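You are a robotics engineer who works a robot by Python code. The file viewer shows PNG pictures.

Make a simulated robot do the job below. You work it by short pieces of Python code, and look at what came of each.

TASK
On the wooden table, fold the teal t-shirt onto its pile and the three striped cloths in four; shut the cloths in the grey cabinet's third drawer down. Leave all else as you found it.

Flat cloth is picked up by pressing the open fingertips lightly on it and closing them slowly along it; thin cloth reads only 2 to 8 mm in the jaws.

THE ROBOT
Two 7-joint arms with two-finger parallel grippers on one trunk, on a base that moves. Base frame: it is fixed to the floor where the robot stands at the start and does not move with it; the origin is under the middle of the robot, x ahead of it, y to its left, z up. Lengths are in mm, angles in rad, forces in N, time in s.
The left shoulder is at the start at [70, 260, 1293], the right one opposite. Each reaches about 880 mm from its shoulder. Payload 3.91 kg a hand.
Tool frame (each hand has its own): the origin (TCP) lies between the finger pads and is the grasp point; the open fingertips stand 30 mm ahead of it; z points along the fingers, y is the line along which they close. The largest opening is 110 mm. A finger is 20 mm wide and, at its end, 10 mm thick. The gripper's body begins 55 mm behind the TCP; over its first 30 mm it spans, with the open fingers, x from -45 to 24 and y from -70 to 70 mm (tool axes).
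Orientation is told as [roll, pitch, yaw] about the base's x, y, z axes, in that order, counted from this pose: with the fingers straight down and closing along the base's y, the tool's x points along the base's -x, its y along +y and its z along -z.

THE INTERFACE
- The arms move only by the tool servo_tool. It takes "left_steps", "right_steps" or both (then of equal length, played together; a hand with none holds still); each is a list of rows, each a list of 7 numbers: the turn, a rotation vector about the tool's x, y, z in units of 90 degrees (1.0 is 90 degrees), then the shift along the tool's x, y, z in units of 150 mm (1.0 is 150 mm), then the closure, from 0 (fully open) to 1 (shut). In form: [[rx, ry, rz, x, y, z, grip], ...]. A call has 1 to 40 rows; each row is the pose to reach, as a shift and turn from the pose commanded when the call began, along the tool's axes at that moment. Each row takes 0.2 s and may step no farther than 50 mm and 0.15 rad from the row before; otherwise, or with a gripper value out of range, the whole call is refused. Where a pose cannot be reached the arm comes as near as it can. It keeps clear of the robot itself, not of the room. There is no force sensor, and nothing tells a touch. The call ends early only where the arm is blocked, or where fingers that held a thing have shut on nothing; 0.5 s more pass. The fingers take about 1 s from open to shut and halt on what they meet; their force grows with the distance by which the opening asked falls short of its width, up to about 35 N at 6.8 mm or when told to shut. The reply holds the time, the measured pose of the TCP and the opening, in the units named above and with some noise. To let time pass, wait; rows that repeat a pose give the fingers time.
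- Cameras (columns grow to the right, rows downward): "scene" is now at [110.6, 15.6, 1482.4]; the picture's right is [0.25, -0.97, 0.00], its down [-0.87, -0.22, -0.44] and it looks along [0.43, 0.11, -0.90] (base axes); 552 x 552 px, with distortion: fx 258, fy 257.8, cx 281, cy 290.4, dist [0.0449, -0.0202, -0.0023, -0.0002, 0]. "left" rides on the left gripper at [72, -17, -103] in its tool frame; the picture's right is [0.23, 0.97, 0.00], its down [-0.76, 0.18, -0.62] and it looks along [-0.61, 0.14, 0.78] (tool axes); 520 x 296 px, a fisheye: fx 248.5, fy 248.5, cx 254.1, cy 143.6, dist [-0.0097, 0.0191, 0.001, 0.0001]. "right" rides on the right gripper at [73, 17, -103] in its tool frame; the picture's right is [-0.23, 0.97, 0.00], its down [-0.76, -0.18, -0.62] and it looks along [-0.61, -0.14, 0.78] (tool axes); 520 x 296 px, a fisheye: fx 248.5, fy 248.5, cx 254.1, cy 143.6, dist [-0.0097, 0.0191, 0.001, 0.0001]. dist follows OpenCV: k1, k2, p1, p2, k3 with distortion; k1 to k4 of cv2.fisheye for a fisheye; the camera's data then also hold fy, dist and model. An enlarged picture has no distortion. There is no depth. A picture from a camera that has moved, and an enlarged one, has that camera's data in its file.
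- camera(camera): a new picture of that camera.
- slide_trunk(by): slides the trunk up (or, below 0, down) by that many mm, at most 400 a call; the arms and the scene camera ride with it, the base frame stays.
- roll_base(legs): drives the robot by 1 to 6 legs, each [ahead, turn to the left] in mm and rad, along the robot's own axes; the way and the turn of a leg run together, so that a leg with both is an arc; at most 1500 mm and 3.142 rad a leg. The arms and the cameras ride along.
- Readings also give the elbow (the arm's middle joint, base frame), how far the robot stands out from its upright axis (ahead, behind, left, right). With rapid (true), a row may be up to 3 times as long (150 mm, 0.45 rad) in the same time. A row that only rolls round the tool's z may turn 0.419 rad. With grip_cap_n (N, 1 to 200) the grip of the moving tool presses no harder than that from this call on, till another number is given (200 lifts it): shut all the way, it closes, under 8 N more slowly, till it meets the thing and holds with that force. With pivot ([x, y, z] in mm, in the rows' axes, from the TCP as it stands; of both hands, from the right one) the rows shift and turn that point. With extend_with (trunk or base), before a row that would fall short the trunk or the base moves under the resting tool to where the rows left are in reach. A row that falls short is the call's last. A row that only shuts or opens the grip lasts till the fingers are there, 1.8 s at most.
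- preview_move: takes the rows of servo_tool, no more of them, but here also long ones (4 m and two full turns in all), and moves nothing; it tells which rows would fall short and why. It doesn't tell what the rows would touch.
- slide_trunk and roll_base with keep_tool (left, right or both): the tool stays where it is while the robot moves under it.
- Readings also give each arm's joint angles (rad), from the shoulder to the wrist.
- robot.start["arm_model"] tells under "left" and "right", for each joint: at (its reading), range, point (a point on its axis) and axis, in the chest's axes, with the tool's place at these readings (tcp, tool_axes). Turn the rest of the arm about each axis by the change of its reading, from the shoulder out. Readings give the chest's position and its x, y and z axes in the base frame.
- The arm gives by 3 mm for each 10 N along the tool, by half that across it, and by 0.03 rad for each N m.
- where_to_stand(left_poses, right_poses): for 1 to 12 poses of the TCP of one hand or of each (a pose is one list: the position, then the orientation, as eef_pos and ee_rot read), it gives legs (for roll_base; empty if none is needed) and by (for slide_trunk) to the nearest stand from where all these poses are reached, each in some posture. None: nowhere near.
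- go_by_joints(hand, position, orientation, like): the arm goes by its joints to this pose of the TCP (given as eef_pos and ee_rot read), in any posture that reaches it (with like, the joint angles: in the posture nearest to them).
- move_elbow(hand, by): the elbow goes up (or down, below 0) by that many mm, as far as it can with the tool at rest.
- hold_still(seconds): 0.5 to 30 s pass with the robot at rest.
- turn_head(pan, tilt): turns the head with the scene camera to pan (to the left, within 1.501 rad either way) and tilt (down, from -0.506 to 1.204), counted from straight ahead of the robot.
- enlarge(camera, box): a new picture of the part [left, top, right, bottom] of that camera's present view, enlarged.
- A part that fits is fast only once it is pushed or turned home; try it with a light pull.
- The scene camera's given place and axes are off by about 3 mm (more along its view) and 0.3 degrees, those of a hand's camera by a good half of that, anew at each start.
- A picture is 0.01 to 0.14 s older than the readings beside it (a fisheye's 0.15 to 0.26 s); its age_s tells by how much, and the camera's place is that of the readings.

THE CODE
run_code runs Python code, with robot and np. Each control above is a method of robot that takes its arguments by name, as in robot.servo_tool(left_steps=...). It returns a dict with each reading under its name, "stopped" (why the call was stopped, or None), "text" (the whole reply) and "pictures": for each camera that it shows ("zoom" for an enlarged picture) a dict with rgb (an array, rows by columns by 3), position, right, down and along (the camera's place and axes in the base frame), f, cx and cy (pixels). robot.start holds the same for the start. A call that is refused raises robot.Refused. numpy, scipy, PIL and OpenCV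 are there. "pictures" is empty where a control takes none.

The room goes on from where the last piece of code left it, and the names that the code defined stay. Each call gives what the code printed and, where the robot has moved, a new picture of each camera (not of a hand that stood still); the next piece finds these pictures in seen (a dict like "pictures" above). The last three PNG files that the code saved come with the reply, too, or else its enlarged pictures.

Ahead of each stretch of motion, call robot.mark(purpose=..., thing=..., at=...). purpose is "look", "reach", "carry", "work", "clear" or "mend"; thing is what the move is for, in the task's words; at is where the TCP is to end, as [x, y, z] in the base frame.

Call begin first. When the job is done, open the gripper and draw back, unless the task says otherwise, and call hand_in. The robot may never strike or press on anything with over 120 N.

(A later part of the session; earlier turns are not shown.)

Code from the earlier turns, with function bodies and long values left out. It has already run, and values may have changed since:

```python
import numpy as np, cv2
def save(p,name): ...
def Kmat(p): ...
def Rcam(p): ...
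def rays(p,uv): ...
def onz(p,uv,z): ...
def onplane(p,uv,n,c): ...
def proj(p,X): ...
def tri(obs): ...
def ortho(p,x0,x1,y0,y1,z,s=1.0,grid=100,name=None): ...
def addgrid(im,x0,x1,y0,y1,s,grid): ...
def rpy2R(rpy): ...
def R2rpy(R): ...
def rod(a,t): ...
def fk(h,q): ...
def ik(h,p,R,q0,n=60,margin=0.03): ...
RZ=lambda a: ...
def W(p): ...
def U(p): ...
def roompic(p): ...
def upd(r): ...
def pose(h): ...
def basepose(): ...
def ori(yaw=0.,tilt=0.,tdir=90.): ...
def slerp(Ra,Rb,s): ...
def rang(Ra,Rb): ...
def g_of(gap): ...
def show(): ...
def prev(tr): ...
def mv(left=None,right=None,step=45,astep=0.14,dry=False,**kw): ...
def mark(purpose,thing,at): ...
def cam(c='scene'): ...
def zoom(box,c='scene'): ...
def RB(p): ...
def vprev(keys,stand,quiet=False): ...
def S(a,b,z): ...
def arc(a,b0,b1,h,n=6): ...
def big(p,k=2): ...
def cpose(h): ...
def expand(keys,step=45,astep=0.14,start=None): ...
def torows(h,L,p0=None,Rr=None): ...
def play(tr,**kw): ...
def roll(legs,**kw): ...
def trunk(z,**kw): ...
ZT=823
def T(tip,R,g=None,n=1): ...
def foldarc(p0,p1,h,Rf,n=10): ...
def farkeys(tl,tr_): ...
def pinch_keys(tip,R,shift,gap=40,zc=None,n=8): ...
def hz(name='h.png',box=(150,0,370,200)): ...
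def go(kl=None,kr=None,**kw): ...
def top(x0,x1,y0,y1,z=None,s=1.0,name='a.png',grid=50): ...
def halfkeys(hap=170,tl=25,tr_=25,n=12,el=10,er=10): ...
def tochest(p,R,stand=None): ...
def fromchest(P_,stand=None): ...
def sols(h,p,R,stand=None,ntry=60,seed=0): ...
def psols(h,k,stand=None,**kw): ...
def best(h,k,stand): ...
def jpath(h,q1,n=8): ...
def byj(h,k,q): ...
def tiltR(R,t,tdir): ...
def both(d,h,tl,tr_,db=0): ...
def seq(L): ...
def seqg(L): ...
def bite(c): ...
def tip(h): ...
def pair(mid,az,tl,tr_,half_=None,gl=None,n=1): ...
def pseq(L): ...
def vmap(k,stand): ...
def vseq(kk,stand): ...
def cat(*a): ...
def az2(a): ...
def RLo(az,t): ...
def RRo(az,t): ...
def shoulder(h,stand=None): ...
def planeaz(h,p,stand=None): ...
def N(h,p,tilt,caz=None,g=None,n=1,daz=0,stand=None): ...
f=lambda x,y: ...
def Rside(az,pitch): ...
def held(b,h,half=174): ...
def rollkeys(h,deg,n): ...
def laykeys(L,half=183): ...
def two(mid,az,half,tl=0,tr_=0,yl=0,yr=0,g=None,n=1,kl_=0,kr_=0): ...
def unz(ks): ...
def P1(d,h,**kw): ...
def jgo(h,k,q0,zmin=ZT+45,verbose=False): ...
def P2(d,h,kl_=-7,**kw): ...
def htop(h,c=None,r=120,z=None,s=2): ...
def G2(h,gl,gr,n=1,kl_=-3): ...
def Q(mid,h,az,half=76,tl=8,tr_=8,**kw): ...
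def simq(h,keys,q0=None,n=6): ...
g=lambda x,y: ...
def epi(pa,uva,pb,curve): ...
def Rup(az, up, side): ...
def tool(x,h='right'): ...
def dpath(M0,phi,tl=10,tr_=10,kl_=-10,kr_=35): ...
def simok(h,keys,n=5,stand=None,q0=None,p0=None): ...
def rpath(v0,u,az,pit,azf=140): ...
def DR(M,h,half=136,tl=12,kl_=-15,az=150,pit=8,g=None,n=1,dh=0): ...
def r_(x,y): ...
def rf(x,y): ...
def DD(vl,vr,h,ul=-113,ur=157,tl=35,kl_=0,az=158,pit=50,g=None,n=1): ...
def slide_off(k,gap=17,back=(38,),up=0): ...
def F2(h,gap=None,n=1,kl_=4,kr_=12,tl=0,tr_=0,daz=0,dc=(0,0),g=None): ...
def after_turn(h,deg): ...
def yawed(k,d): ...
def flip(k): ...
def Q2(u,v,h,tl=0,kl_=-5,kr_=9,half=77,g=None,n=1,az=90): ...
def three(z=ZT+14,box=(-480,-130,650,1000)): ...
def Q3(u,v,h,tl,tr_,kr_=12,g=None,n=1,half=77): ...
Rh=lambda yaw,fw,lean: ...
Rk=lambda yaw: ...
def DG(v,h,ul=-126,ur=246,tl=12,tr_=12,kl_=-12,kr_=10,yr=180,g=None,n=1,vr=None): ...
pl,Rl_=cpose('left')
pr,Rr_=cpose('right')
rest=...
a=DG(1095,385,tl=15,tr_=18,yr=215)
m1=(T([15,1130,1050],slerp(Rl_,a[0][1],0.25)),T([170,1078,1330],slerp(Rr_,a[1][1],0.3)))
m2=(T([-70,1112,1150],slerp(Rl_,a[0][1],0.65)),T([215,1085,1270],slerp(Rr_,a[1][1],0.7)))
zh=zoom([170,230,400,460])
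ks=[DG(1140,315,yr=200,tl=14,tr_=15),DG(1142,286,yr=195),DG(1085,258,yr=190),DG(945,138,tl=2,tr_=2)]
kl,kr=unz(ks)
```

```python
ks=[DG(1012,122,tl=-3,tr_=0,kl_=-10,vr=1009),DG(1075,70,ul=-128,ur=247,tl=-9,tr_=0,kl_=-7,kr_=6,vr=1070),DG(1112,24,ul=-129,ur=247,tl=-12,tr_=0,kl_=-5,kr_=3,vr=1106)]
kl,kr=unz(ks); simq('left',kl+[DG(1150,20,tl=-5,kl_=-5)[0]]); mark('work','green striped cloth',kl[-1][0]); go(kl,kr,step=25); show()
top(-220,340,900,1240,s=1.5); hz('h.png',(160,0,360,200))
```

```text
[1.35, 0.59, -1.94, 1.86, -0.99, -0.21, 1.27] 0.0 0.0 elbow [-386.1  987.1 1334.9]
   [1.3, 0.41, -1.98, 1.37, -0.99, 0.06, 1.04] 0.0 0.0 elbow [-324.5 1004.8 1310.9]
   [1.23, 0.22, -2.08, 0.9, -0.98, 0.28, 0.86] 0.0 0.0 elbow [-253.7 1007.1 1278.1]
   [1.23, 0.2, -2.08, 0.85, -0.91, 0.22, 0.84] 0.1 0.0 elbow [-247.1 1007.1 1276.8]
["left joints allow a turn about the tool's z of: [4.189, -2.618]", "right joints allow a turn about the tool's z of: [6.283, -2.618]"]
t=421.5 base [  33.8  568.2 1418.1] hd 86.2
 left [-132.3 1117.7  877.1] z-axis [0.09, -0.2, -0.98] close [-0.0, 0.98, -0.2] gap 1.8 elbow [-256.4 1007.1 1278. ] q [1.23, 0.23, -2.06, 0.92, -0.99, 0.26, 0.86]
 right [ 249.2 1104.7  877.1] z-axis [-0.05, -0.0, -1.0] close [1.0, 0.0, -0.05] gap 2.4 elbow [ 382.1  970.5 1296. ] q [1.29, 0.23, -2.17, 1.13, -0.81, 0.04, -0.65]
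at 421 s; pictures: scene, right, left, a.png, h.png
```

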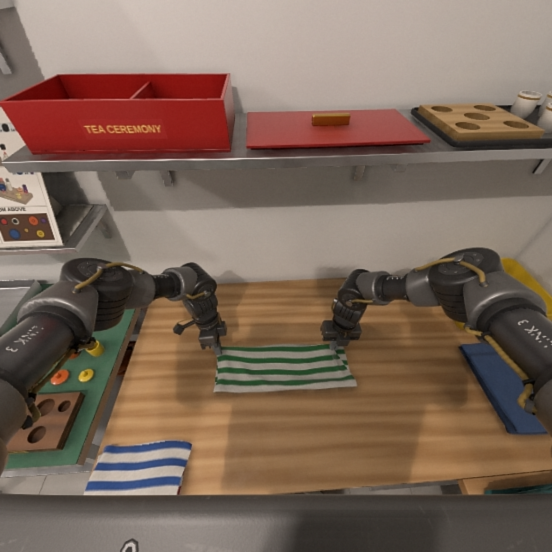

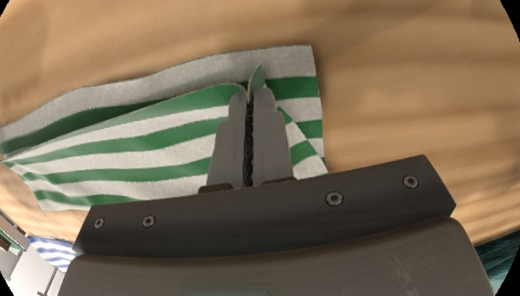

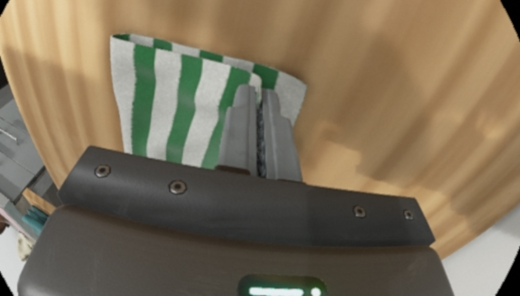

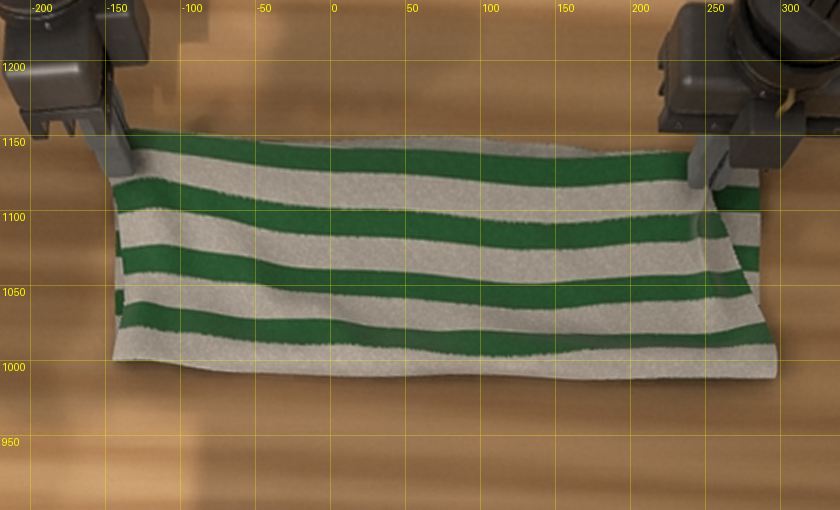

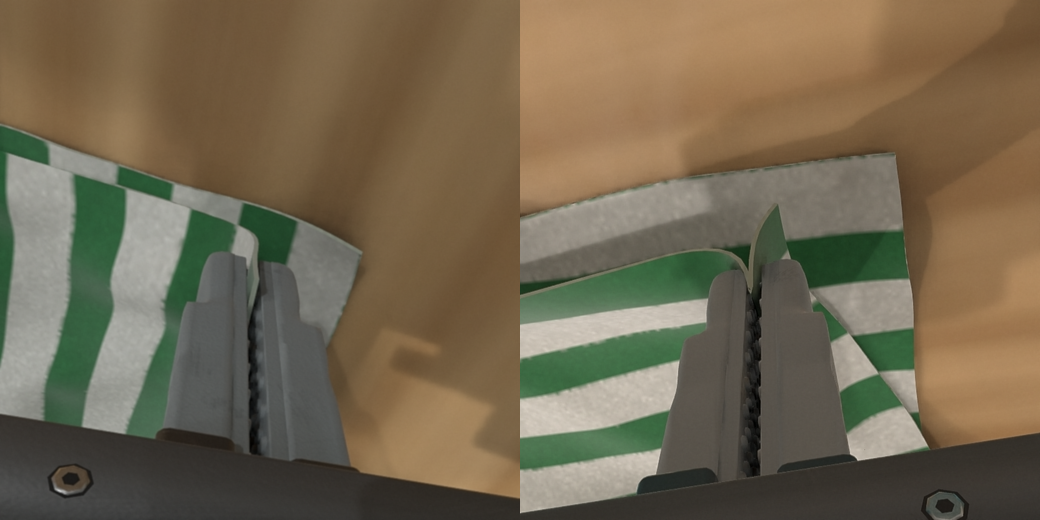

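```python
pl_=cam('left'); pr_=cam('right'); print(onz(pl_,[(307,87)],ZT+2),onz(pr_,[(312,44)],ZT+2))
L=lambda v,h,tl,g,n,u=-130: T([u,v,ZT+h],tiltR(tiltR(ori(270),-3,180),tl,90),g,n)
R_=lambda u,v,h,g,n: T([u,v,ZT+h],tiltR(ori(180),2,180),g,n)
kl=[L(1116,16,-13,None,1),L(1116,9,-14,None,2),L(1124,11,-14,g_of(18),3),L(1140,20,-12,g_of(18),2),L(1152,18,-9,g_of(18),2),L(1150,55,-3,g_of(24),2)]
kr=[R_(246,1109,14,None,1),R_(242,1110,6,None,2),R_(253,1110,6,g_of(24),3),R_(262,1110,9,g_of(30),2),R_(278,1110,12,g_of(30),2),R_(280,1105,55,g_of(34),2)]
mark('clear','green striped cloth',kl[-1][0]); go(kl,kr); show()
top(-220,340,900,1240,s=1.5); hz('h.png',(160,0,360,200))
```

```text
[[-139.9 1140.   825. ]] [[ 289.1 1129.9  825. ]]
["left joints allow a turn about the tool's z of: [4.189, -2.443]", "right joints allow a turn about the tool's z of: [4.189, -2.618]"]
t=424.9 base [  34.6  568.8 1417.4] hd 86.2
 left [-131.6 1149.7  908.2] z-axis [0.05, -0.05, -1.0] close [-0.0, 1.0, -0.05] gap 23.8 elbow [-274.6 1012.6 1302. ] q [1.29, 0.28, -2.01, 1.06, -0.98, 0.08, 0.91]
 right [ 281.1 1104.   907.7] z-axis [-0.04, 0.0, -1.0] close [1.0, 0.0, -0.04] gap 33.6 elbow [ 412.9  971.7 1326. ] q [1.37, 0.31, -2.19, 1.25, -0.83, 0.03, -0.63]
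at 425 s; pictures: scene, right, left, a.png, h.png
```

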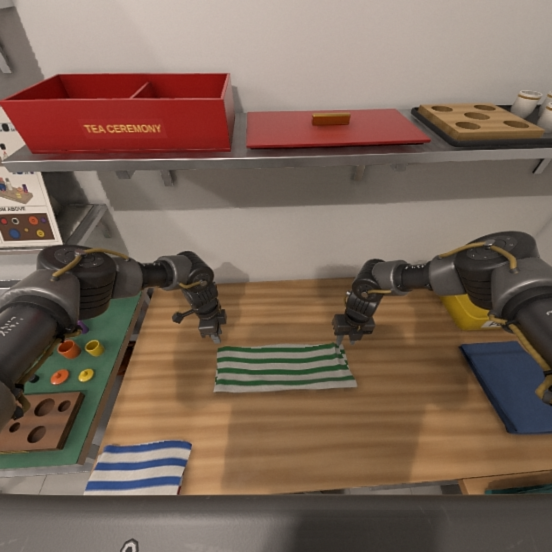

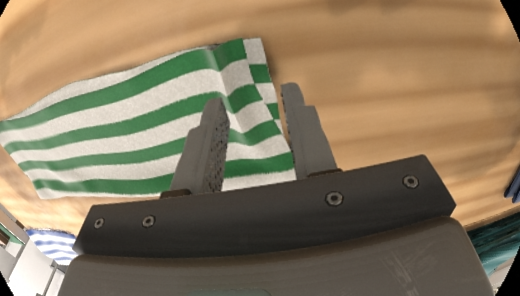

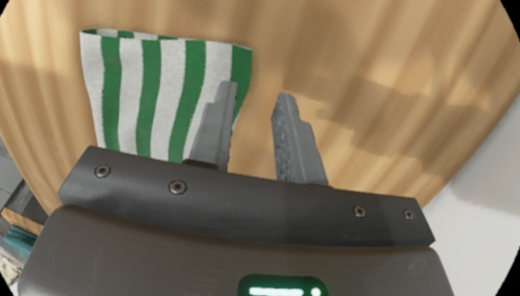

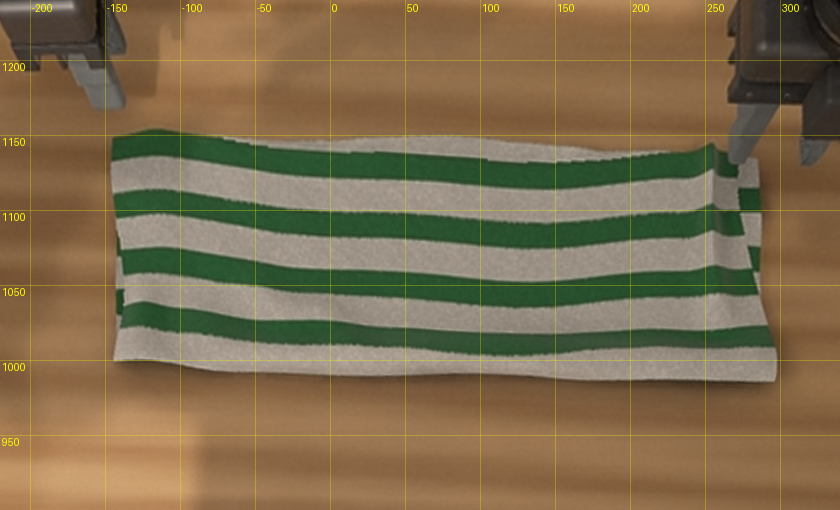

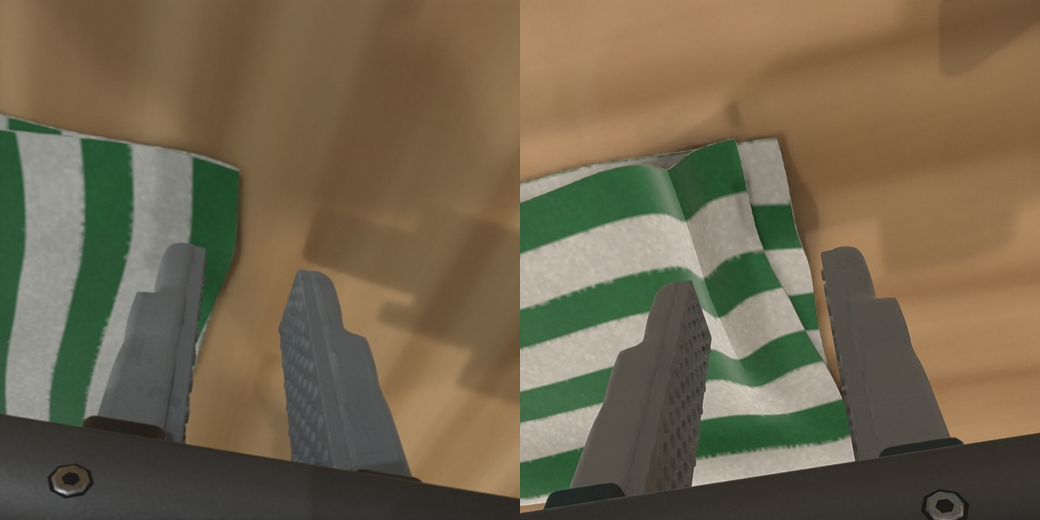

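```python
C2=np.array([75,1059.]); AZ2=-1.5; H2=51
pl,Rl_=cpose('left'); pr,Rr_=cpose('right')
def plan(fw,kl0,kr0,S3,yw=12,show_=True):
    c,hd=basepose(); S1=(c[0]+fw*np.cos(hd),c[1]+fw*np.sin(hd),np.degrees(hd),1417); sh=np.r_[fw*az2(np.degrees(hd)),0]
    h0=F2(45,kl_=kl0,kr_=kr0)
    m1=(T([-70,1140+fw/2,ZT+62],slerp(Rl_,h0[0][1],0.35)),T([230,1060+fw/2,ZT+62],yawed((pr,Rr_,None,1),-62)[1]))
    m2=(T([0,1125,ZT+58],slerp(Rl_,h0[0][1],0.7)),T([160,1025,ZT+58],yawed((pr,Rr_,None,1),-122)[1]))
    kl,kr=unz([m1,m2,h0,F2(-4.5,kl_=kl0,kr_=kr0),F2(110,kl_=kl0-4,kr_=kr0-2),F2(225,kl_=kl0-6,kr_=kr0-3,daz=8)])
    kr[4]=yawed(kr[4],yw); kr[5]=yawed(kr[5],yw)
    kk=vseq([kl,kr],S1)
    def Z(u,h,t=0): return two([u,785,ZT+h],0,H2,yl=180,kl_=-5,kr_=8,tl=t,tr_=t)
    k2=vseq(unz([Z(-140,215),Z(-200,185),Z(-300,110,6),Z(-385,35,12),Z(-440,45,6)]),S3)
    if show_: print(simok('left',kl,stand=S1,p0=(pl+sh,Rl_))); print(simok('right',kr,stand=S1,p0=(pr+sh,Rr_)))
    mv(kk[0],kk[1],dry=True)
    return kk,k2
kk,k2=plan(0,3,11,(-330,330,76,1417))
kk,k2=plan(50,0,10,(-330,330,76,1417))
```

```text
(np.float64(0.3), [[1.35, 0.13, -2.14, 1.09, -0.94, 0.09, 0.55], [1.37, -0.05, -2.27, 1.07, -0.86, 0.11, 0.19], [1.34, -0.27, -2.42, 0.93, -0.78, 0.19, -0.14], [1.19, -0.33, -2.51, 0.67, -0.73, 0.27, -0.21], [1.49, -0.22, -2.33, 1.06, -0.87, 0.28, -0.12], [1.71, -0.13, -2.17, 1.28, -1.01, 0.35, 0.06]])
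(np.float64(0.3), [[1.25, 0.34, -1.91, 1.44, -1.06, -0.26, 0.53], [1.11, 0.21, -1.71, 1.45, -1.28, -0.45, 1.7], [0.94, 0.05, -1.57, 1.41, -1.34, -0.8, 2.79], [0.88, 0.05, -1.63, 1.28, -1.13, -0.79, 2.6], [1.13, 0.07, -1.64, 1.6, -1.43, -0.6, 2.82], [1.46, 0.08, -1.71, 1.86, -1.43, -0.28, 2.96]])
32 rows: right hand would fall short: row 24, 27, 31, 32 (row 24: the arm would meet the other arm; short by 6.0 mm and 3.229 rad; another posture of the arm reaches the last pose; with extend_with the robot looks for a place from which the rows are in reach)
(np.float64(0.3), [[1.35, 0.18, -2.12, 1.21, -0.94, 0.04, 0.59], [1.37, 0.02, -2.22, 1.28, -0.89, 0.01, 0.27], [1.35, -0.21, -2.33, 1.13, -0.83, 0.09, -0.08], [1.23, -0.26, -2.4, 0.93, -0.78, 0.13, -0.15], [1.49, -0.17, -2.25, 1.25, -0.91, 0.19, -0.04], [1.7, -0.07, -2.09, 1.46, -1.04, 0.28, 0.16]])
(np.float64(33.2), [[1.24, 0.36, -1.92, 1.54, -1.07, -0.32, 0.6], [1.09, 0.23, -1.75, 1.63, -1.31, -0.52, 1.87], [0.9, 0.05, -1.6, 1.54, -1.44, -0.84, 2.97], [0.84, 0.06, -1.66, 1.41, -1.21, -0.86, 2.76], [1.13, 0.06, -1.72, 1.73, -1.44, -0.6, 2.97], [1.43, 0.09, -1.7, 1.94, -1.44, -0.27, 2.97]])
32 rows: right hand would fall short: row 24, 27, 29, 30, 31, 32 (row 24: the arm would meet the other arm; short by 6.0 mm and 3.124 rad; another posture of the arm reaches the last pose; with extend_with the robot looks for a place from which the rows are in reach)
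at 425 s; pictures: scene
```

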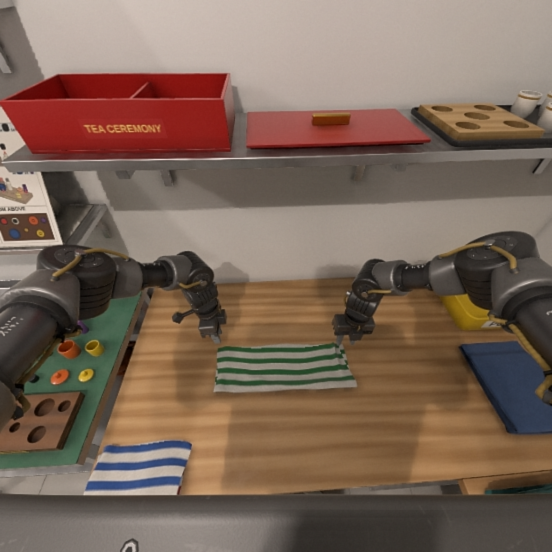

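```python
C2=np.array([75,1056.]); AZ2=-1.5; H2=54
def plan(kl0,kr0,yw=12,tl=8,tr_=-10):
    h0=F2(45,kl_=kl0,kr_=kr0)
    m1=(T([-70,1140,ZT+62],slerp(Rl_,h0[0][1],0.35)),T([230,1060,ZT+62],yawed((pr,Rr_,None,1),-62)[1]))
    m2=(T([0,1125,ZT+58],slerp(Rl_,h0[0][1],0.7)),T([160,1020,ZT+58],tiltR(yawed((pr,Rr_,None,1),-122)[1],kr0*0.7,90)))
    kl,kr=unz([m1,m2,h0,F2(-4.5,kl_=kl0,kr_=kr0),F2(110,kl_=kl0-8,kr_=kr0-8,tl=tl/2,tr_=tr_/2),F2(225,kl_=kl0-12,kr_=kr0-12,daz=8,tl=tl,tr_=tr_)])
    kr[2]=yawed(kr[2],8); kr[3]=yawed(kr[3],6); kr[4]=yawed(kr[4],yw); kr[5]=yawed(kr[5],yw)
    print(kl0,kr0,simok('left',kl)[0],simok('right',kr)); mv(kl,kr,dry=True); return kl,kr
for a_,b_ in ((2,16),(2,22),(5,25)): plan(a_,b_)
```

```text
2 16 0.4 (np.float64(0.1), [[1.25, 0.34, -1.91, 1.44, -1.06, -0.26, 0.53], [1.07, 0.25, -1.73, 1.62, -1.23, -0.72, 1.8], [0.89, 0.1, -1.56, 1.52, -1.29, -0.92, 2.64], [0.84, 0.1, -1.64, 1.38, -1.04, -0.91, 2.47], [1.04, 0.13, -1.51, 1.63, -1.44, -0.62, 2.73], [1.34, 0.2, -1.53, 1.84, -1.44, -0.23, 2.79]])
31 rows: every row is in reach
2 22 0.4 (np.float64(0.2), [[1.25, 0.34, -1.91, 1.44, -1.06, -0.26, 0.53], [1.05, 0.27, -1.74, 1.67, -1.21, -0.82, 1.81], [0.84, 0.13, -1.56, 1.58, -1.21, -1.07, 2.59], [0.82, 0.13, -1.68, 1.45, -0.9, -1.03, 2.41], [0.99, 0.16, -1.49, 1.71, -1.44, -0.77, 2.75], [1.31, 0.23, -1.52, 1.94, -1.43, -0.36, 2.85]])
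31 rows: every row is in reach
5 25 0.3 (np.float64(0.1), [[1.25, 0.34, -1.91, 1.44, -1.06, -0.26, 0.53], [1.04, 0.27, -1.75, 1.69, -1.2, -0.87, 1.82], [0.81, 0.15, -1.55, 1.61, -1.14, -1.15, 2.52], [0.81, 0.14, -1.73, 1.48, -0.81, -1.08, 2.37], [0.96, 0.17, -1.48, 1.74, -1.44, -0.85, 2.76], [1.3, 0.24, -1.52, 1.98, -1.43, -0.43, 2.87]])
31 rows: every row is in reach
at 425 s; pictures: scene
```

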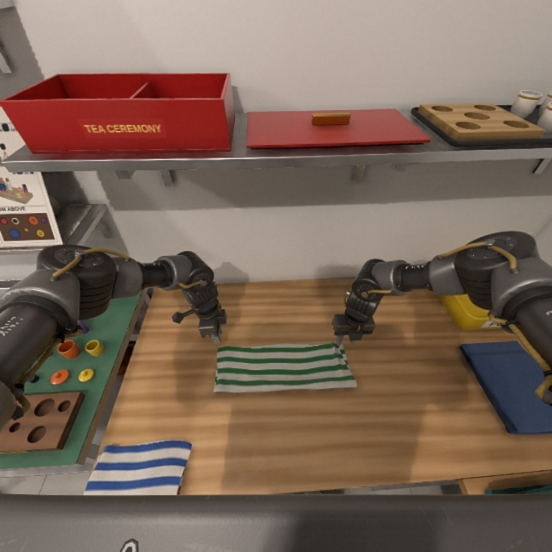

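```python
C2=np.array([75,1058.]); H2=53
kl,kr=plan(2,17.5)
kl=[(k[0],k[1],g_of(gp),1) for k,gp in zip(kl[:3],(45,65,78))]; kr=[(k[0],k[1],g_of(gp),1) for k,gp in zip(kr[:3],(50,65,78))]
mark('reach','green striped cloth',kl[-1][0]); go(kl,kr); show()
a=htop('left',c=[75,1080],r=110,s=2.4); b=htop('right',c=[75,1040],r=110,s=2.4); save(np.hstack([a,b]),'h.png'); print(tip('left'),tip('right'))
```

```text
2 17.5 0.4 (np.float64(0.1), [[1.25, 0.34, -1.91, 1.44, -1.06, -0.26, 0.53], [1.06, 0.26, -1.74, 1.63, -1.23, -0.74, 1.8], [0.88, 0.11, -1.56, 1.53, -1.26, -0.95, 2.62], [0.84, 0.1, -1.64, 1.39, -1.0, -0.94, 2.45], [1.03, 0.14, -1.49, 1.64, -1.44, -0.66, 2.72], [1.33, 0.21, -1.52, 1.86, -1.44, -0.26, 2.79]])
31 rows: every row is in reach
["left joints allow a turn about the tool's z of: [2.967, -5.061]", "right joints allow a turn about the tool's z of: [3.491, -6.283]"]
t=431.1 base [  34.3  568.8 1417.9] hd 86.2
 left [  76.4 1108.5  898.3] z-axis [0.0, 0.03, -1.0] close [1.0, -0.02, 0.0] gap 78.0 elbow [ -87.7  989.1 1294. ] q [1.27, -0.23, -2.21, 0.83, -0.94, 0.1, -0.33]
 right [ 75.3 995.1 896. ] z-axis [-0.04, 0.3, -0.95] close [-0.99, -0.11, 0.0] gap 78.8 elbow [ 330.3  912.2 1176. ] q [0.88, 0.11, -1.55, 1.53, -1.26, -0.96, 2.62]
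[  76.4 1111.   868. ] [  73.6 1005.   868. ]
at 431 s; pictures: scene, right, left, h.png
```

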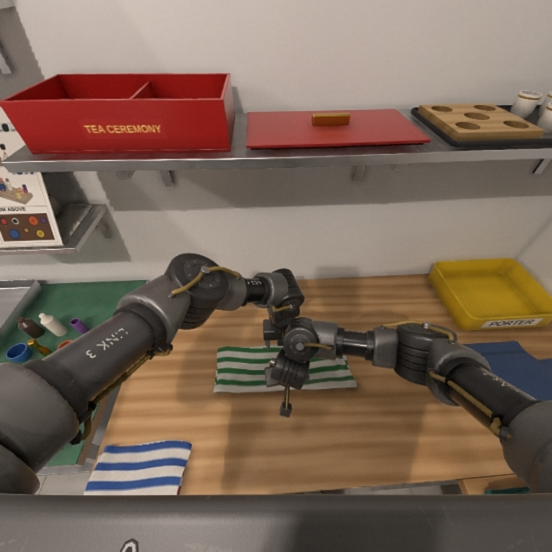

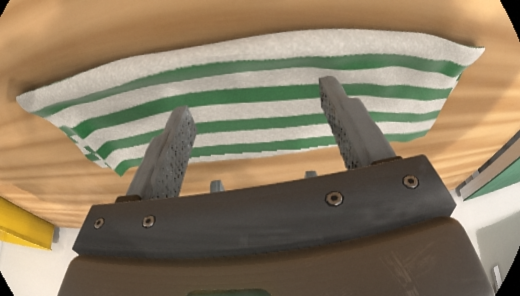

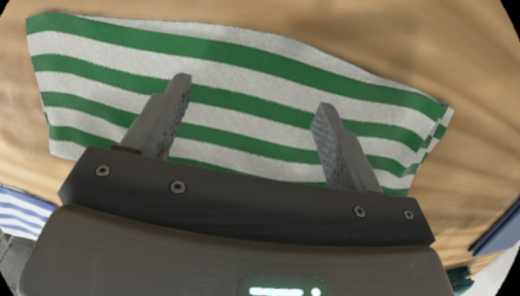

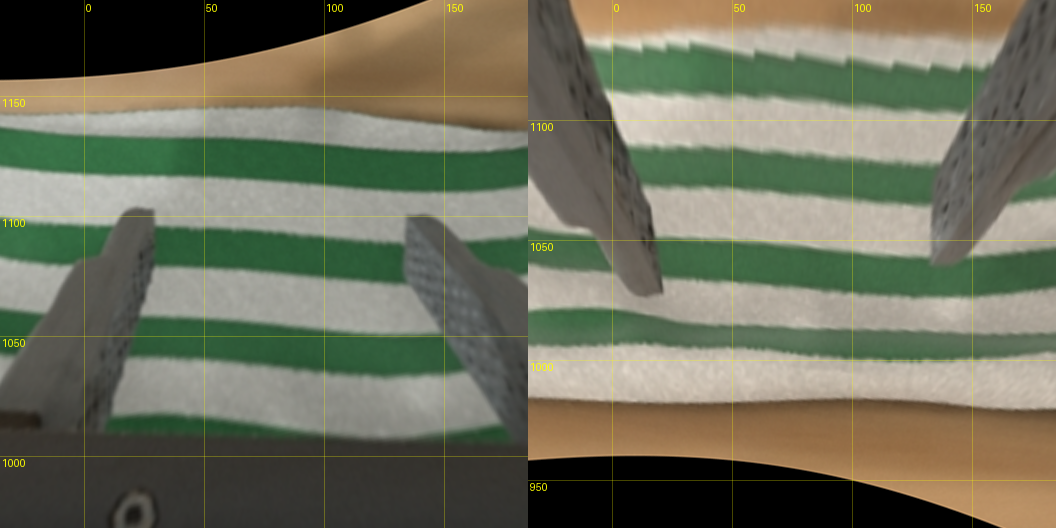

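```python
def Fz(hl,hr,gap=None,g=None,n=1,yw=4):
    a=F2(hl,gap=gap,g=g,n=n,kl_=2,kr_=17.5)[0]; b=F2(hr,gap=gap,g=g,n=n,kl_=2,kr_=17.5)[1]; return a,yawed(b,yw)
ks=[Fz(10,12,78),Fz(-4.5,-2.5,78,n=2),Fz(-4.5,-2.5,g=1.0,n=11),Fz(-4.5,-2.5,g=1.0),Fz(18,18,n=2),Fz(50,50,n=2,yw=7)]
kl,kr=unz(ks); mark('work','green striped cloth',kl[-1][0]); go(kl,kr); show(); hz('h.png',(150,0,370,220))
```

```text
["left joints allow a turn about the tool's z of: [2.967, -4.887]", "right joints allow a turn about the tool's z of: [3.491, -6.283]"]
t=442.8 base [  34.4  568.7 1417.8] hd 86.2
 left [  76.3 1109.2  902.2] z-axis [0.0, 0.03, -1.0] close [1.0, -0.03, 0.0] gap 3.8 elbow [ -92.8  989.1 1290. ] q [1.26, -0.21, -2.12, 0.83, -1.0, 0.05, -0.39]
 right [ 75.1 995.7 902.2] z-axis [-0.03, 0.3, -0.95] close [-1.0, -0.1, 0.0] gap 5.2 elbow [ 326.9  910.8 1174. ] q [0.87, 0.11, -1.52, 1.53, -1.32, -0.97, 2.65]
at 443 s; pictures: scene, right, left, h.png
```

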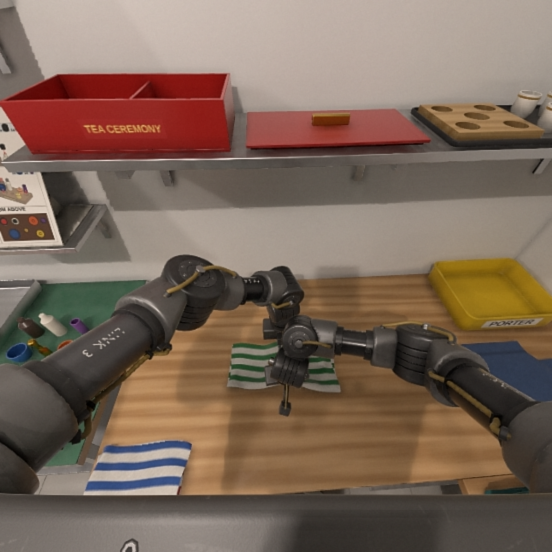

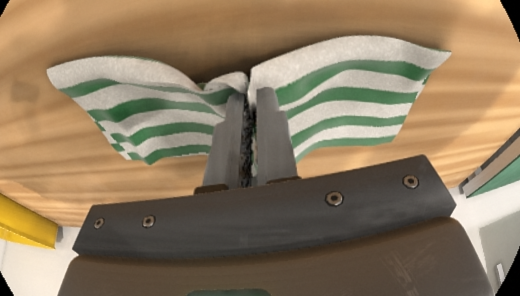

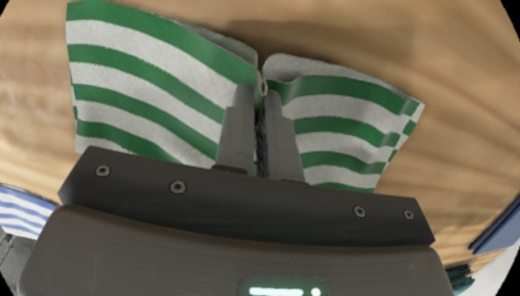

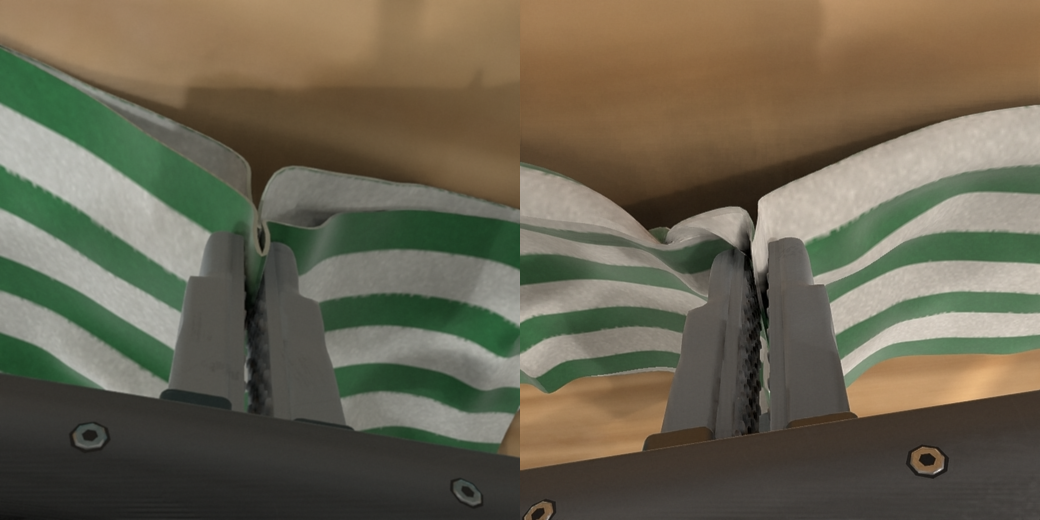

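```python
def PA(c,h,az,kl_=-9,kr_=9,tl=0,tr_=0,g=None,n=1,half=53): return two(np.r_[np.array(c,float),ZT+h],az,half,yl=180,kl_=kl_,kr_=kr_,tl=tl,tr_=tr_,g=g,n=n)
lift=[F2(110,kl_=-6,kr_=10,tl=4,tr_=-5),F2(225,kl_=-10,kr_=7,daz=6,tl=6,tr_=-8),PA([70,1060],240,45),PA([60,1060],240,90),PA([40,1060],240,131)]
kl,kr=unz(lift); kr[0]=yawed(kr[0],12); kr[1]=yawed(kr[1],12)
print(simok('left',kl)); print(simok('right',kr)); mv(kl,kr,dry=True)
for S2 in [(34,569,135,1417),(-20,560,130,1417)]:
    for nm,L_ in (('+u',[(-450,235,0),(-440,205,0),(-400,195,0),(-310,120,-4),(-222,48,-10),(-170,60,-4)]),('-u',[(-150,235,0),(-165,205,0),(-205,195,0),(-295,120,4),(-385,48,8),(-440,60,18)])):
        k2=vseq(unz([PA([u,785],h,180,tl=t,tr_=t) for u,h,t in L_]),S2)
        print(S2,nm,simok('left',kl+k2[0])[0],simok('right',kr+k2[1])[0]); mv(kl+k2[0],kr+k2[1],dry=True,step=60,astep=0.2)
```

```text
(np.float64(0.3), [[1.37, -0.15, -2.04, 0.89, -1.08, 0.23, -0.42], [1.55, -0.03, -1.86, 1.12, -1.24, 0.3, -0.26], [1.5, 0.13, -1.68, 1.36, -1.36, 0.1, 0.52], [1.41, 0.28, -1.55, 1.73, -1.42, -0.14, 1.49], [1.44, 0.26, -1.62, 1.96, -1.44, -0.27, 2.45]])
(np.float64(0.4), [[1.02, 0.14, -1.49, 1.65, -1.44, -0.67, 2.72], [1.36, 0.18, -1.56, 1.88, -1.43, -0.3, 2.88], [1.44, 0.21, -1.61, 1.89, -1.44, -0.26, 2.38], [1.48, 0.23, -1.65, 1.67, -1.33, -0.07, 1.35], [1.55, 0.05, -1.79, 1.31, -1.28, 0.18, 0.5]])
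23 rows: every row is in reach
(34, 569, 135, 1417) +u 0.3 25.8
26 rows: right hand would fall short: row 19, 20 (row 19: joint 2 at its end (1 is at the shoulder); short by 22.0 mm and 0.0 rad; another posture of the arm reaches the last pose; with extend_with the robot looks for a place from which the rows are in reach)
(34, 569, 135, 1417) -u 73.8 0.4
27 rows: left hand would fall short: row 19, 20, 21, 22, 23 (row 19: joint 5, 7 at its end (1 is at the shoulder); short by 41.0 mm and 0.0 rad; another posture of the arm reaches the last pose; with extend_with the robot looks for a place from which the rows are in reach)
(-20, 560, 130, 1417) +u 0.3 8.9
26 rows: every row is in reach
(-20, 560, 130, 1417) -u 108.9 0.4
28 rows: left hand would fall short: row 19, 20, 21, 22, 23, 24, 25 (row 19: joint 5, 7 at its end (1 is at the shoulder); short by 38.0 mm and 0.017 rad; another posture of the arm reaches the last pose; with extend_with the robot looks for a place from which the rows are in reach)
at 443 s; pictures: scene
```

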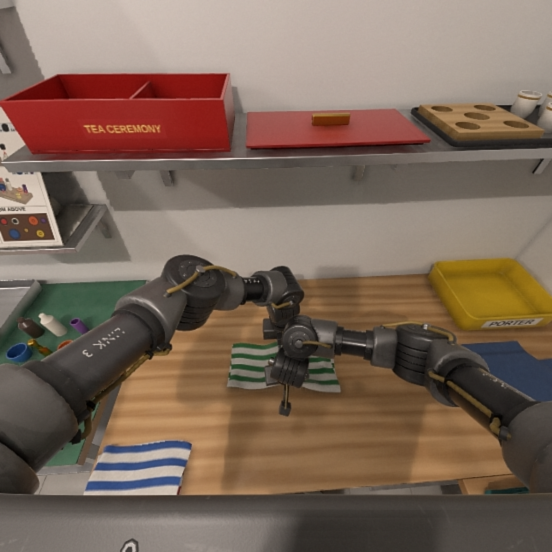

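```python
S2=(34,569,143,1417)
L_=[(-455,235,0),(-445,205,0),(-400,195,0),(-310,120,-4),(-222,48,-10),(-170,60,-4)]
k2=vseq(unz([PA([u,785],h,180,tl=t,tr_=t) for u,h,t in L_]),S2)
lift=[F2(110,kl_=-6,kr_=10,tl=4,tr_=-5),F2(225,kl_=-10,kr_=7,daz=6,tl=6,tr_=-8),PA([60,1055],240,45),PA([25,1060],240,88),PA([0,1065],240,123)]
kl,kr=unz(lift); kr[0]=yawed(kr[0],12); kr[1]=yawed(kr[1],12)
simq('left',kl+k2[0]); simq('right',kr+k2[1]); mv(kl+k2[0],kr+k2[1],dry=True,step=60,astep=0.2); print(k2[0][0][0],k2[1][0][0])
```

```text
[1.37, -0.15, -2.04, 0.89, -1.08, 0.23, -0.42] 0.1 0.0 elbow [-112.4 1008.3 1328.9]
   [1.55, -0.03, -1.86, 1.12, -1.24, 0.3, -0.26] 0.2 0.001 elbow [-154.9 1029.  1399.6]
   [1.5, 0.16, -1.68, 1.42, -1.36, 0.09, 0.54] 0.0 0.0 elbow [-224.7 1034.  1388.7]
   [1.42, 0.37, -1.56, 1.78, -1.4, -0.13, 1.42] 0.0 0.0 elbow [-303.8 1021.9 1363.5]
   [1.42, 0.4, -1.58, 1.99, -1.44, -0.25, 2.2] 0.0 0.0 elbow [-316.1 1018.7 1362.6]
   [1.41, 0.54, -1.57, 1.93, -1.4, -0.23, 2.01] 0.1 0.0 elbow [-365.7 1002.1 1363.8]
   [1.35, 0.52, -1.6, 1.91, -1.36, -0.29, 1.99] 0.0 0.0 elbow [-360.6 1000.3 1342.9]
   [1.32, 0.46, -1.62, 2.01, -1.38, -0.36, 2.15] 0.1 0.0 elbow [-338.6 1005.5 1330.2]
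   [1.14, 0.34, -1.7, 1.98, -1.3, -0.53, 2.21] 0.0 0.0 elbow [-295.9  992.2 1259.5]
   [0.93, 0.25, -1.75, 1.85, -1.13, -0.63, 2.09] 0.0 0.0 elbow [-264.7  956.  1190.1]
   [0.92, 0.05, -1.83, 1.91, -1.34, -0.79, 2.45] 0.0 0.0 elbow [-191.1  952.3 1183.1]
   [1.02, 0.14, -1.49, 1.65, -1.44, -0.67, 2.72] 0.2 0.0 elbow [ 343.3  943.5 1221.9]
   [1.36, 0.18, -1.56, 1.88, -1.44, -0.3, 2.88] 0.1 0.0 elbow [ 361.5  987.  1337.4]
   [1.44, 0.19, -1.62, 1.9, -1.44, -0.26, 2.41] 0.1 0.001 elbow [ 362.5  992.3 1367.8]
   [1.48, 0.15, -1.66, 1.62, -1.32, -0.07, 1.43] 0.0 0.0 elbow [ 348.6  996.  1381.5]
   [1.55, -0.03, -1.78, 1.26, -1.27, 0.17, 0.67] 0.0 0.0 elbow [ 282.6 1000.5 1403.8]
   [1.55, -0.25, -1.88, 0.87, -1.25, 0.32, 0.52] 0.0 0.0 elbow [ 198.7  987.3 1401.7]
   [1.5, -0.23, -1.88, 0.91, -1.21, 0.26, 0.53] 0.0 0.0 elbow [ 207.7  988.3 1382.2]
   [1.47, -0.09, -1.82, 1.22, -1.22, 0.11, 0.67] 0.2 0.0 elbow [ 260.7  996.5 1372.8]
   [1.33, 0.04, -1.87, 1.46, -1.18, -0.05, 0.77] 0.0 0.0 elbow [ 309.8  987.3 1317.2]
   [1.18, 0.12, -1.96, 1.53, -1.14, -0.13, 0.77] 0.0 0.0 elbow [ 337.   966.1 1263.6]
   [1.17, 0.27, -1.97, 1.84, -1.09, -0.36, 0.88] 0.0 0.0 elbow [ 392.7  953.9 1260.6]
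25 rows: every row is in reach
[-101.3 1064.4 1088.4] [  -4.8 1127.7 1088.4]
at 443 s; pictures: scene
```

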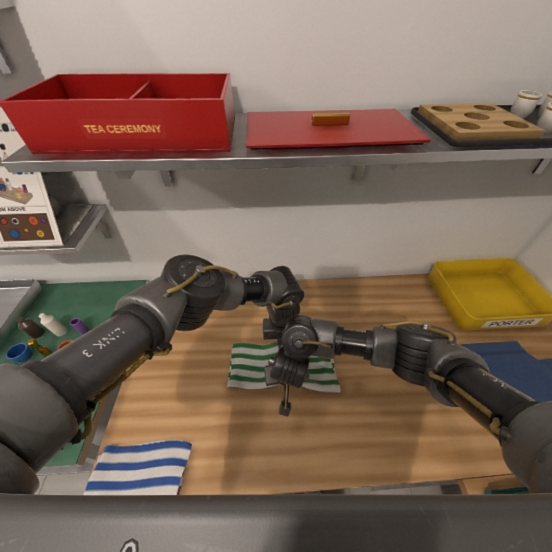

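```python
mark('work','green striped cloth',kl[-1][0]); go(kl,kr,astep=0.13); show(); hz('h.png',(150,0,370,220))
```

```text
["left joints allow a turn about the tool's z of: [5.411, -0.698]", "right joints allow a turn about the tool's z of: [2.443, -4.189]"]
t=447.8 base [  34.4  568.8 1415.4] hd 86.2
 left [ -47.1 1033.5 1092. ] z-axis [0.13, 0.09, -0.99] close [-0.55, 0.84, 0.0] gap 3.8 elbow [-306.9 1024.9 1416. ] q [1.6, 0.38, -1.84, 2.01, -1.2, -0.19, 2.25]
 right [  47.3 1095.1 1093.3] z-axis [-0.14, -0.09, -0.99] close [0.55, -0.84, -0.0] gap 3.1 elbow [ 276.8  999.8 1438. ] q [1.66, -0.05, -1.99, 1.33, -1.06, 0.3, 0.78]
at 448 s; pictures: scene, right, left, h.png
```

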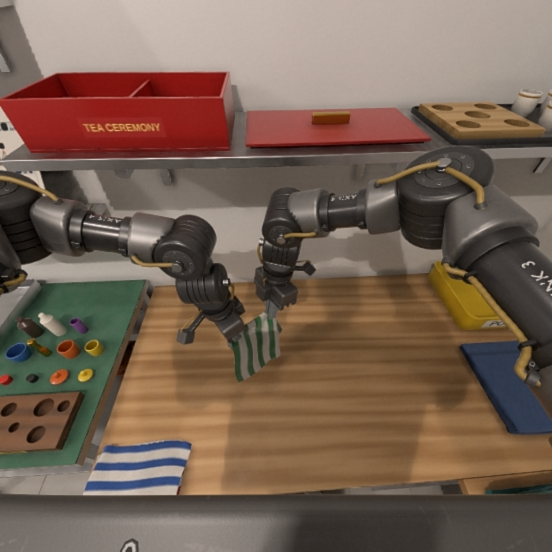

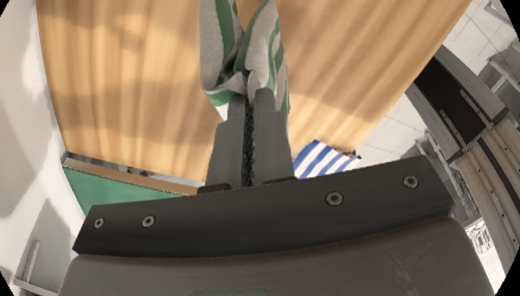

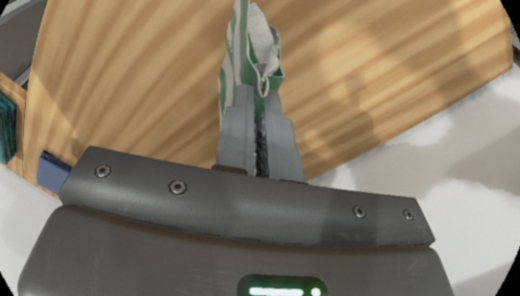

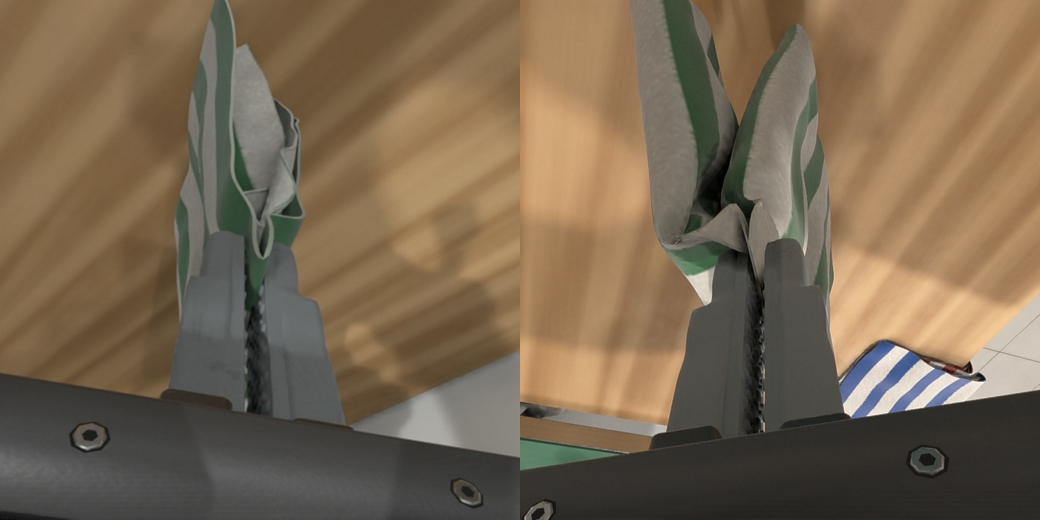

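```python
mark('carry','green striped cloth',[-400,760,1092])
c,hd=basepose(); roll([[0,float(np.radians(143)-hd)]]); show(); print(tip('left'),tip('right'))
three(z=ZT+22,box=(-500,-150,650,1000))
zh=zoom([190,300,320,430]); save(zh['rgb'],'z.png')
```

```text
t=451.6 base [  33.5  568.1 1415.6] hd 143.3
 left [-400.8  752.9 1092.1] z-axis [-0.0, 0.16, -0.99] close [-1.0, -0.01, 0.0] gap 3.8 elbow [-534.8  530.9 1416. ] q [1.59, 0.37, -1.84, 2.01, -1.2, -0.2, 2.25]
 right [-401.   865.2 1093. ] z-axis [0.0, -0.16, -0.99] close [1.0, 0.01, 0.0] gap 3.1 elbow [-196.7 1004.9 1438. ] q [1.66, -0.05, -1.99, 1.33, -1.06, 0.3, 0.78]
[-400.9  757.7 1062.5] [-400.9  860.4 1063.4]
at 452 s; pictures: scene, right, left, a.png, z.png
```

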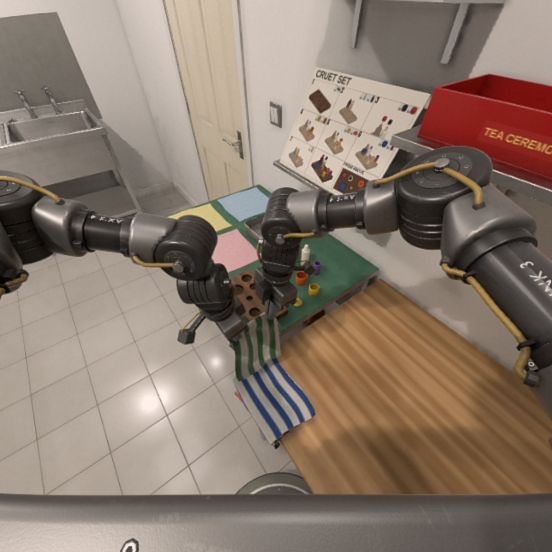

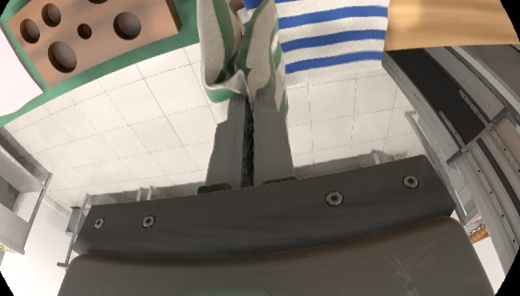

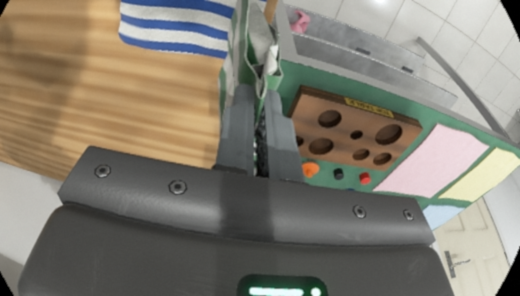

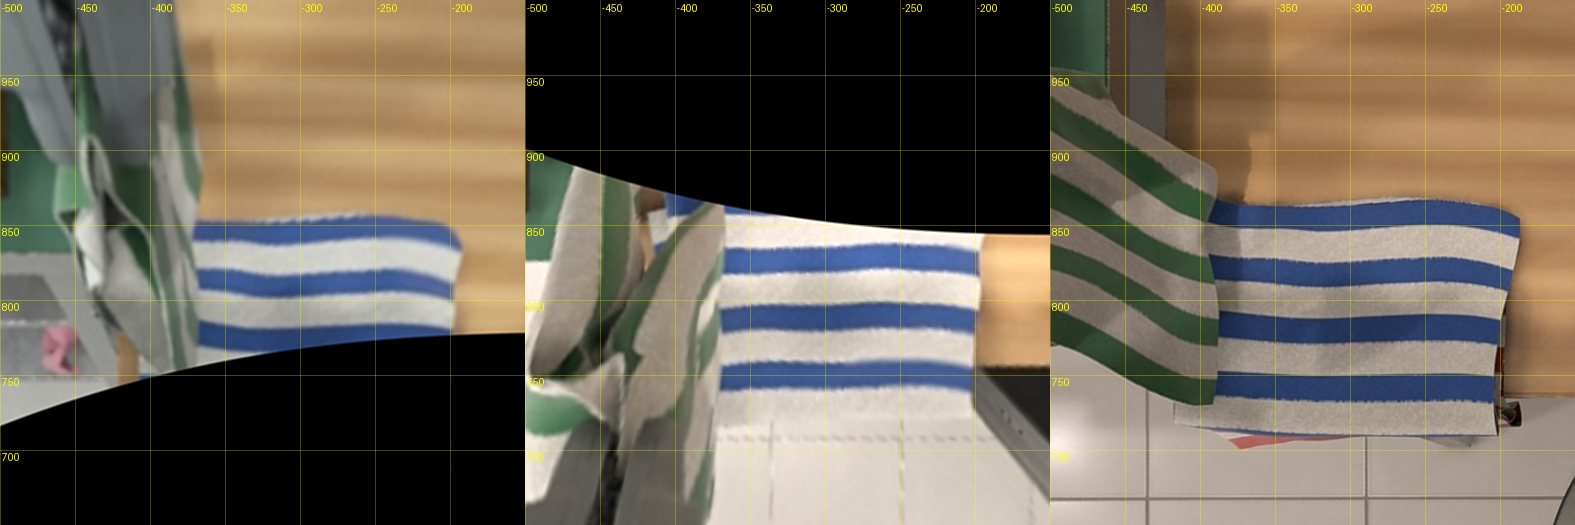

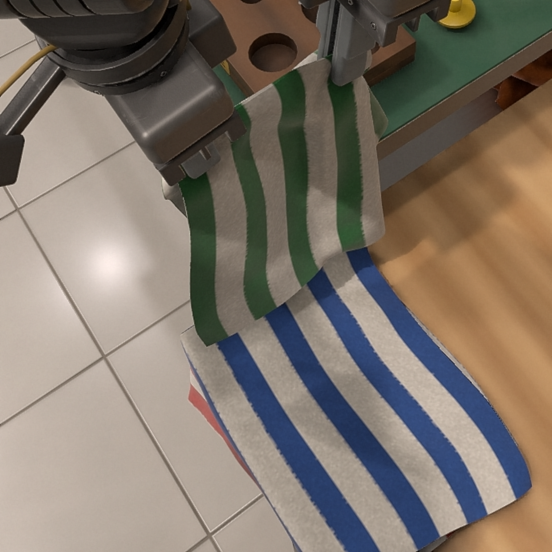

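```python
ks=[PA([-438,789],226,180),PA([-442,788],191,180),PA([-402,788],184,180,tl=2,tr_=2),PA([-315,788],116,180,tl=7,tr_=7),PA([-238,788],42,180,tl=12,tr_=12)]
kl,kr=unz(ks); mv(kl,kr,dry=True)
mark('carry','green striped cloth',kl[-1][0]); go(kl,kr,step=25); show()
three(z=ZT+26,box=(-500,-150,650,1000)); hz('h.png',(100,0,400,296))
```

```text
10 rows: every row is in reach
off left [0.4 2.2 0.3] 0.005
["left joints allow a turn about the tool's z of: [5.76, -0.349]", "right joints allow a turn about the tool's z of: [2.618, -3.84]"]
t=457.3 base [  34.6  569.1 1415.4] hd 143.3
 left [-231.4  732.5  894.3] z-axis [-0.21, 0.16, -0.96] close [-0.98, -0.0, 0.21] gap 3.8 elbow [-398.9  650.5 1233. ] q [1.11, -0.11, -2.15, 1.83, -1.32, -0.82, 2.67]
 right [-231.4  844.8  893.3] z-axis [-0.2, -0.16, -0.97] close [0.98, 0.0, -0.2] gap 3.1 elbow [-108.5 1077.6 1279. ] q [1.25, 0.23, -2.19, 1.8, -0.66, -0.49, 0.73]
at 457 s; pictures: scene, right, left, a.png, h.png
```

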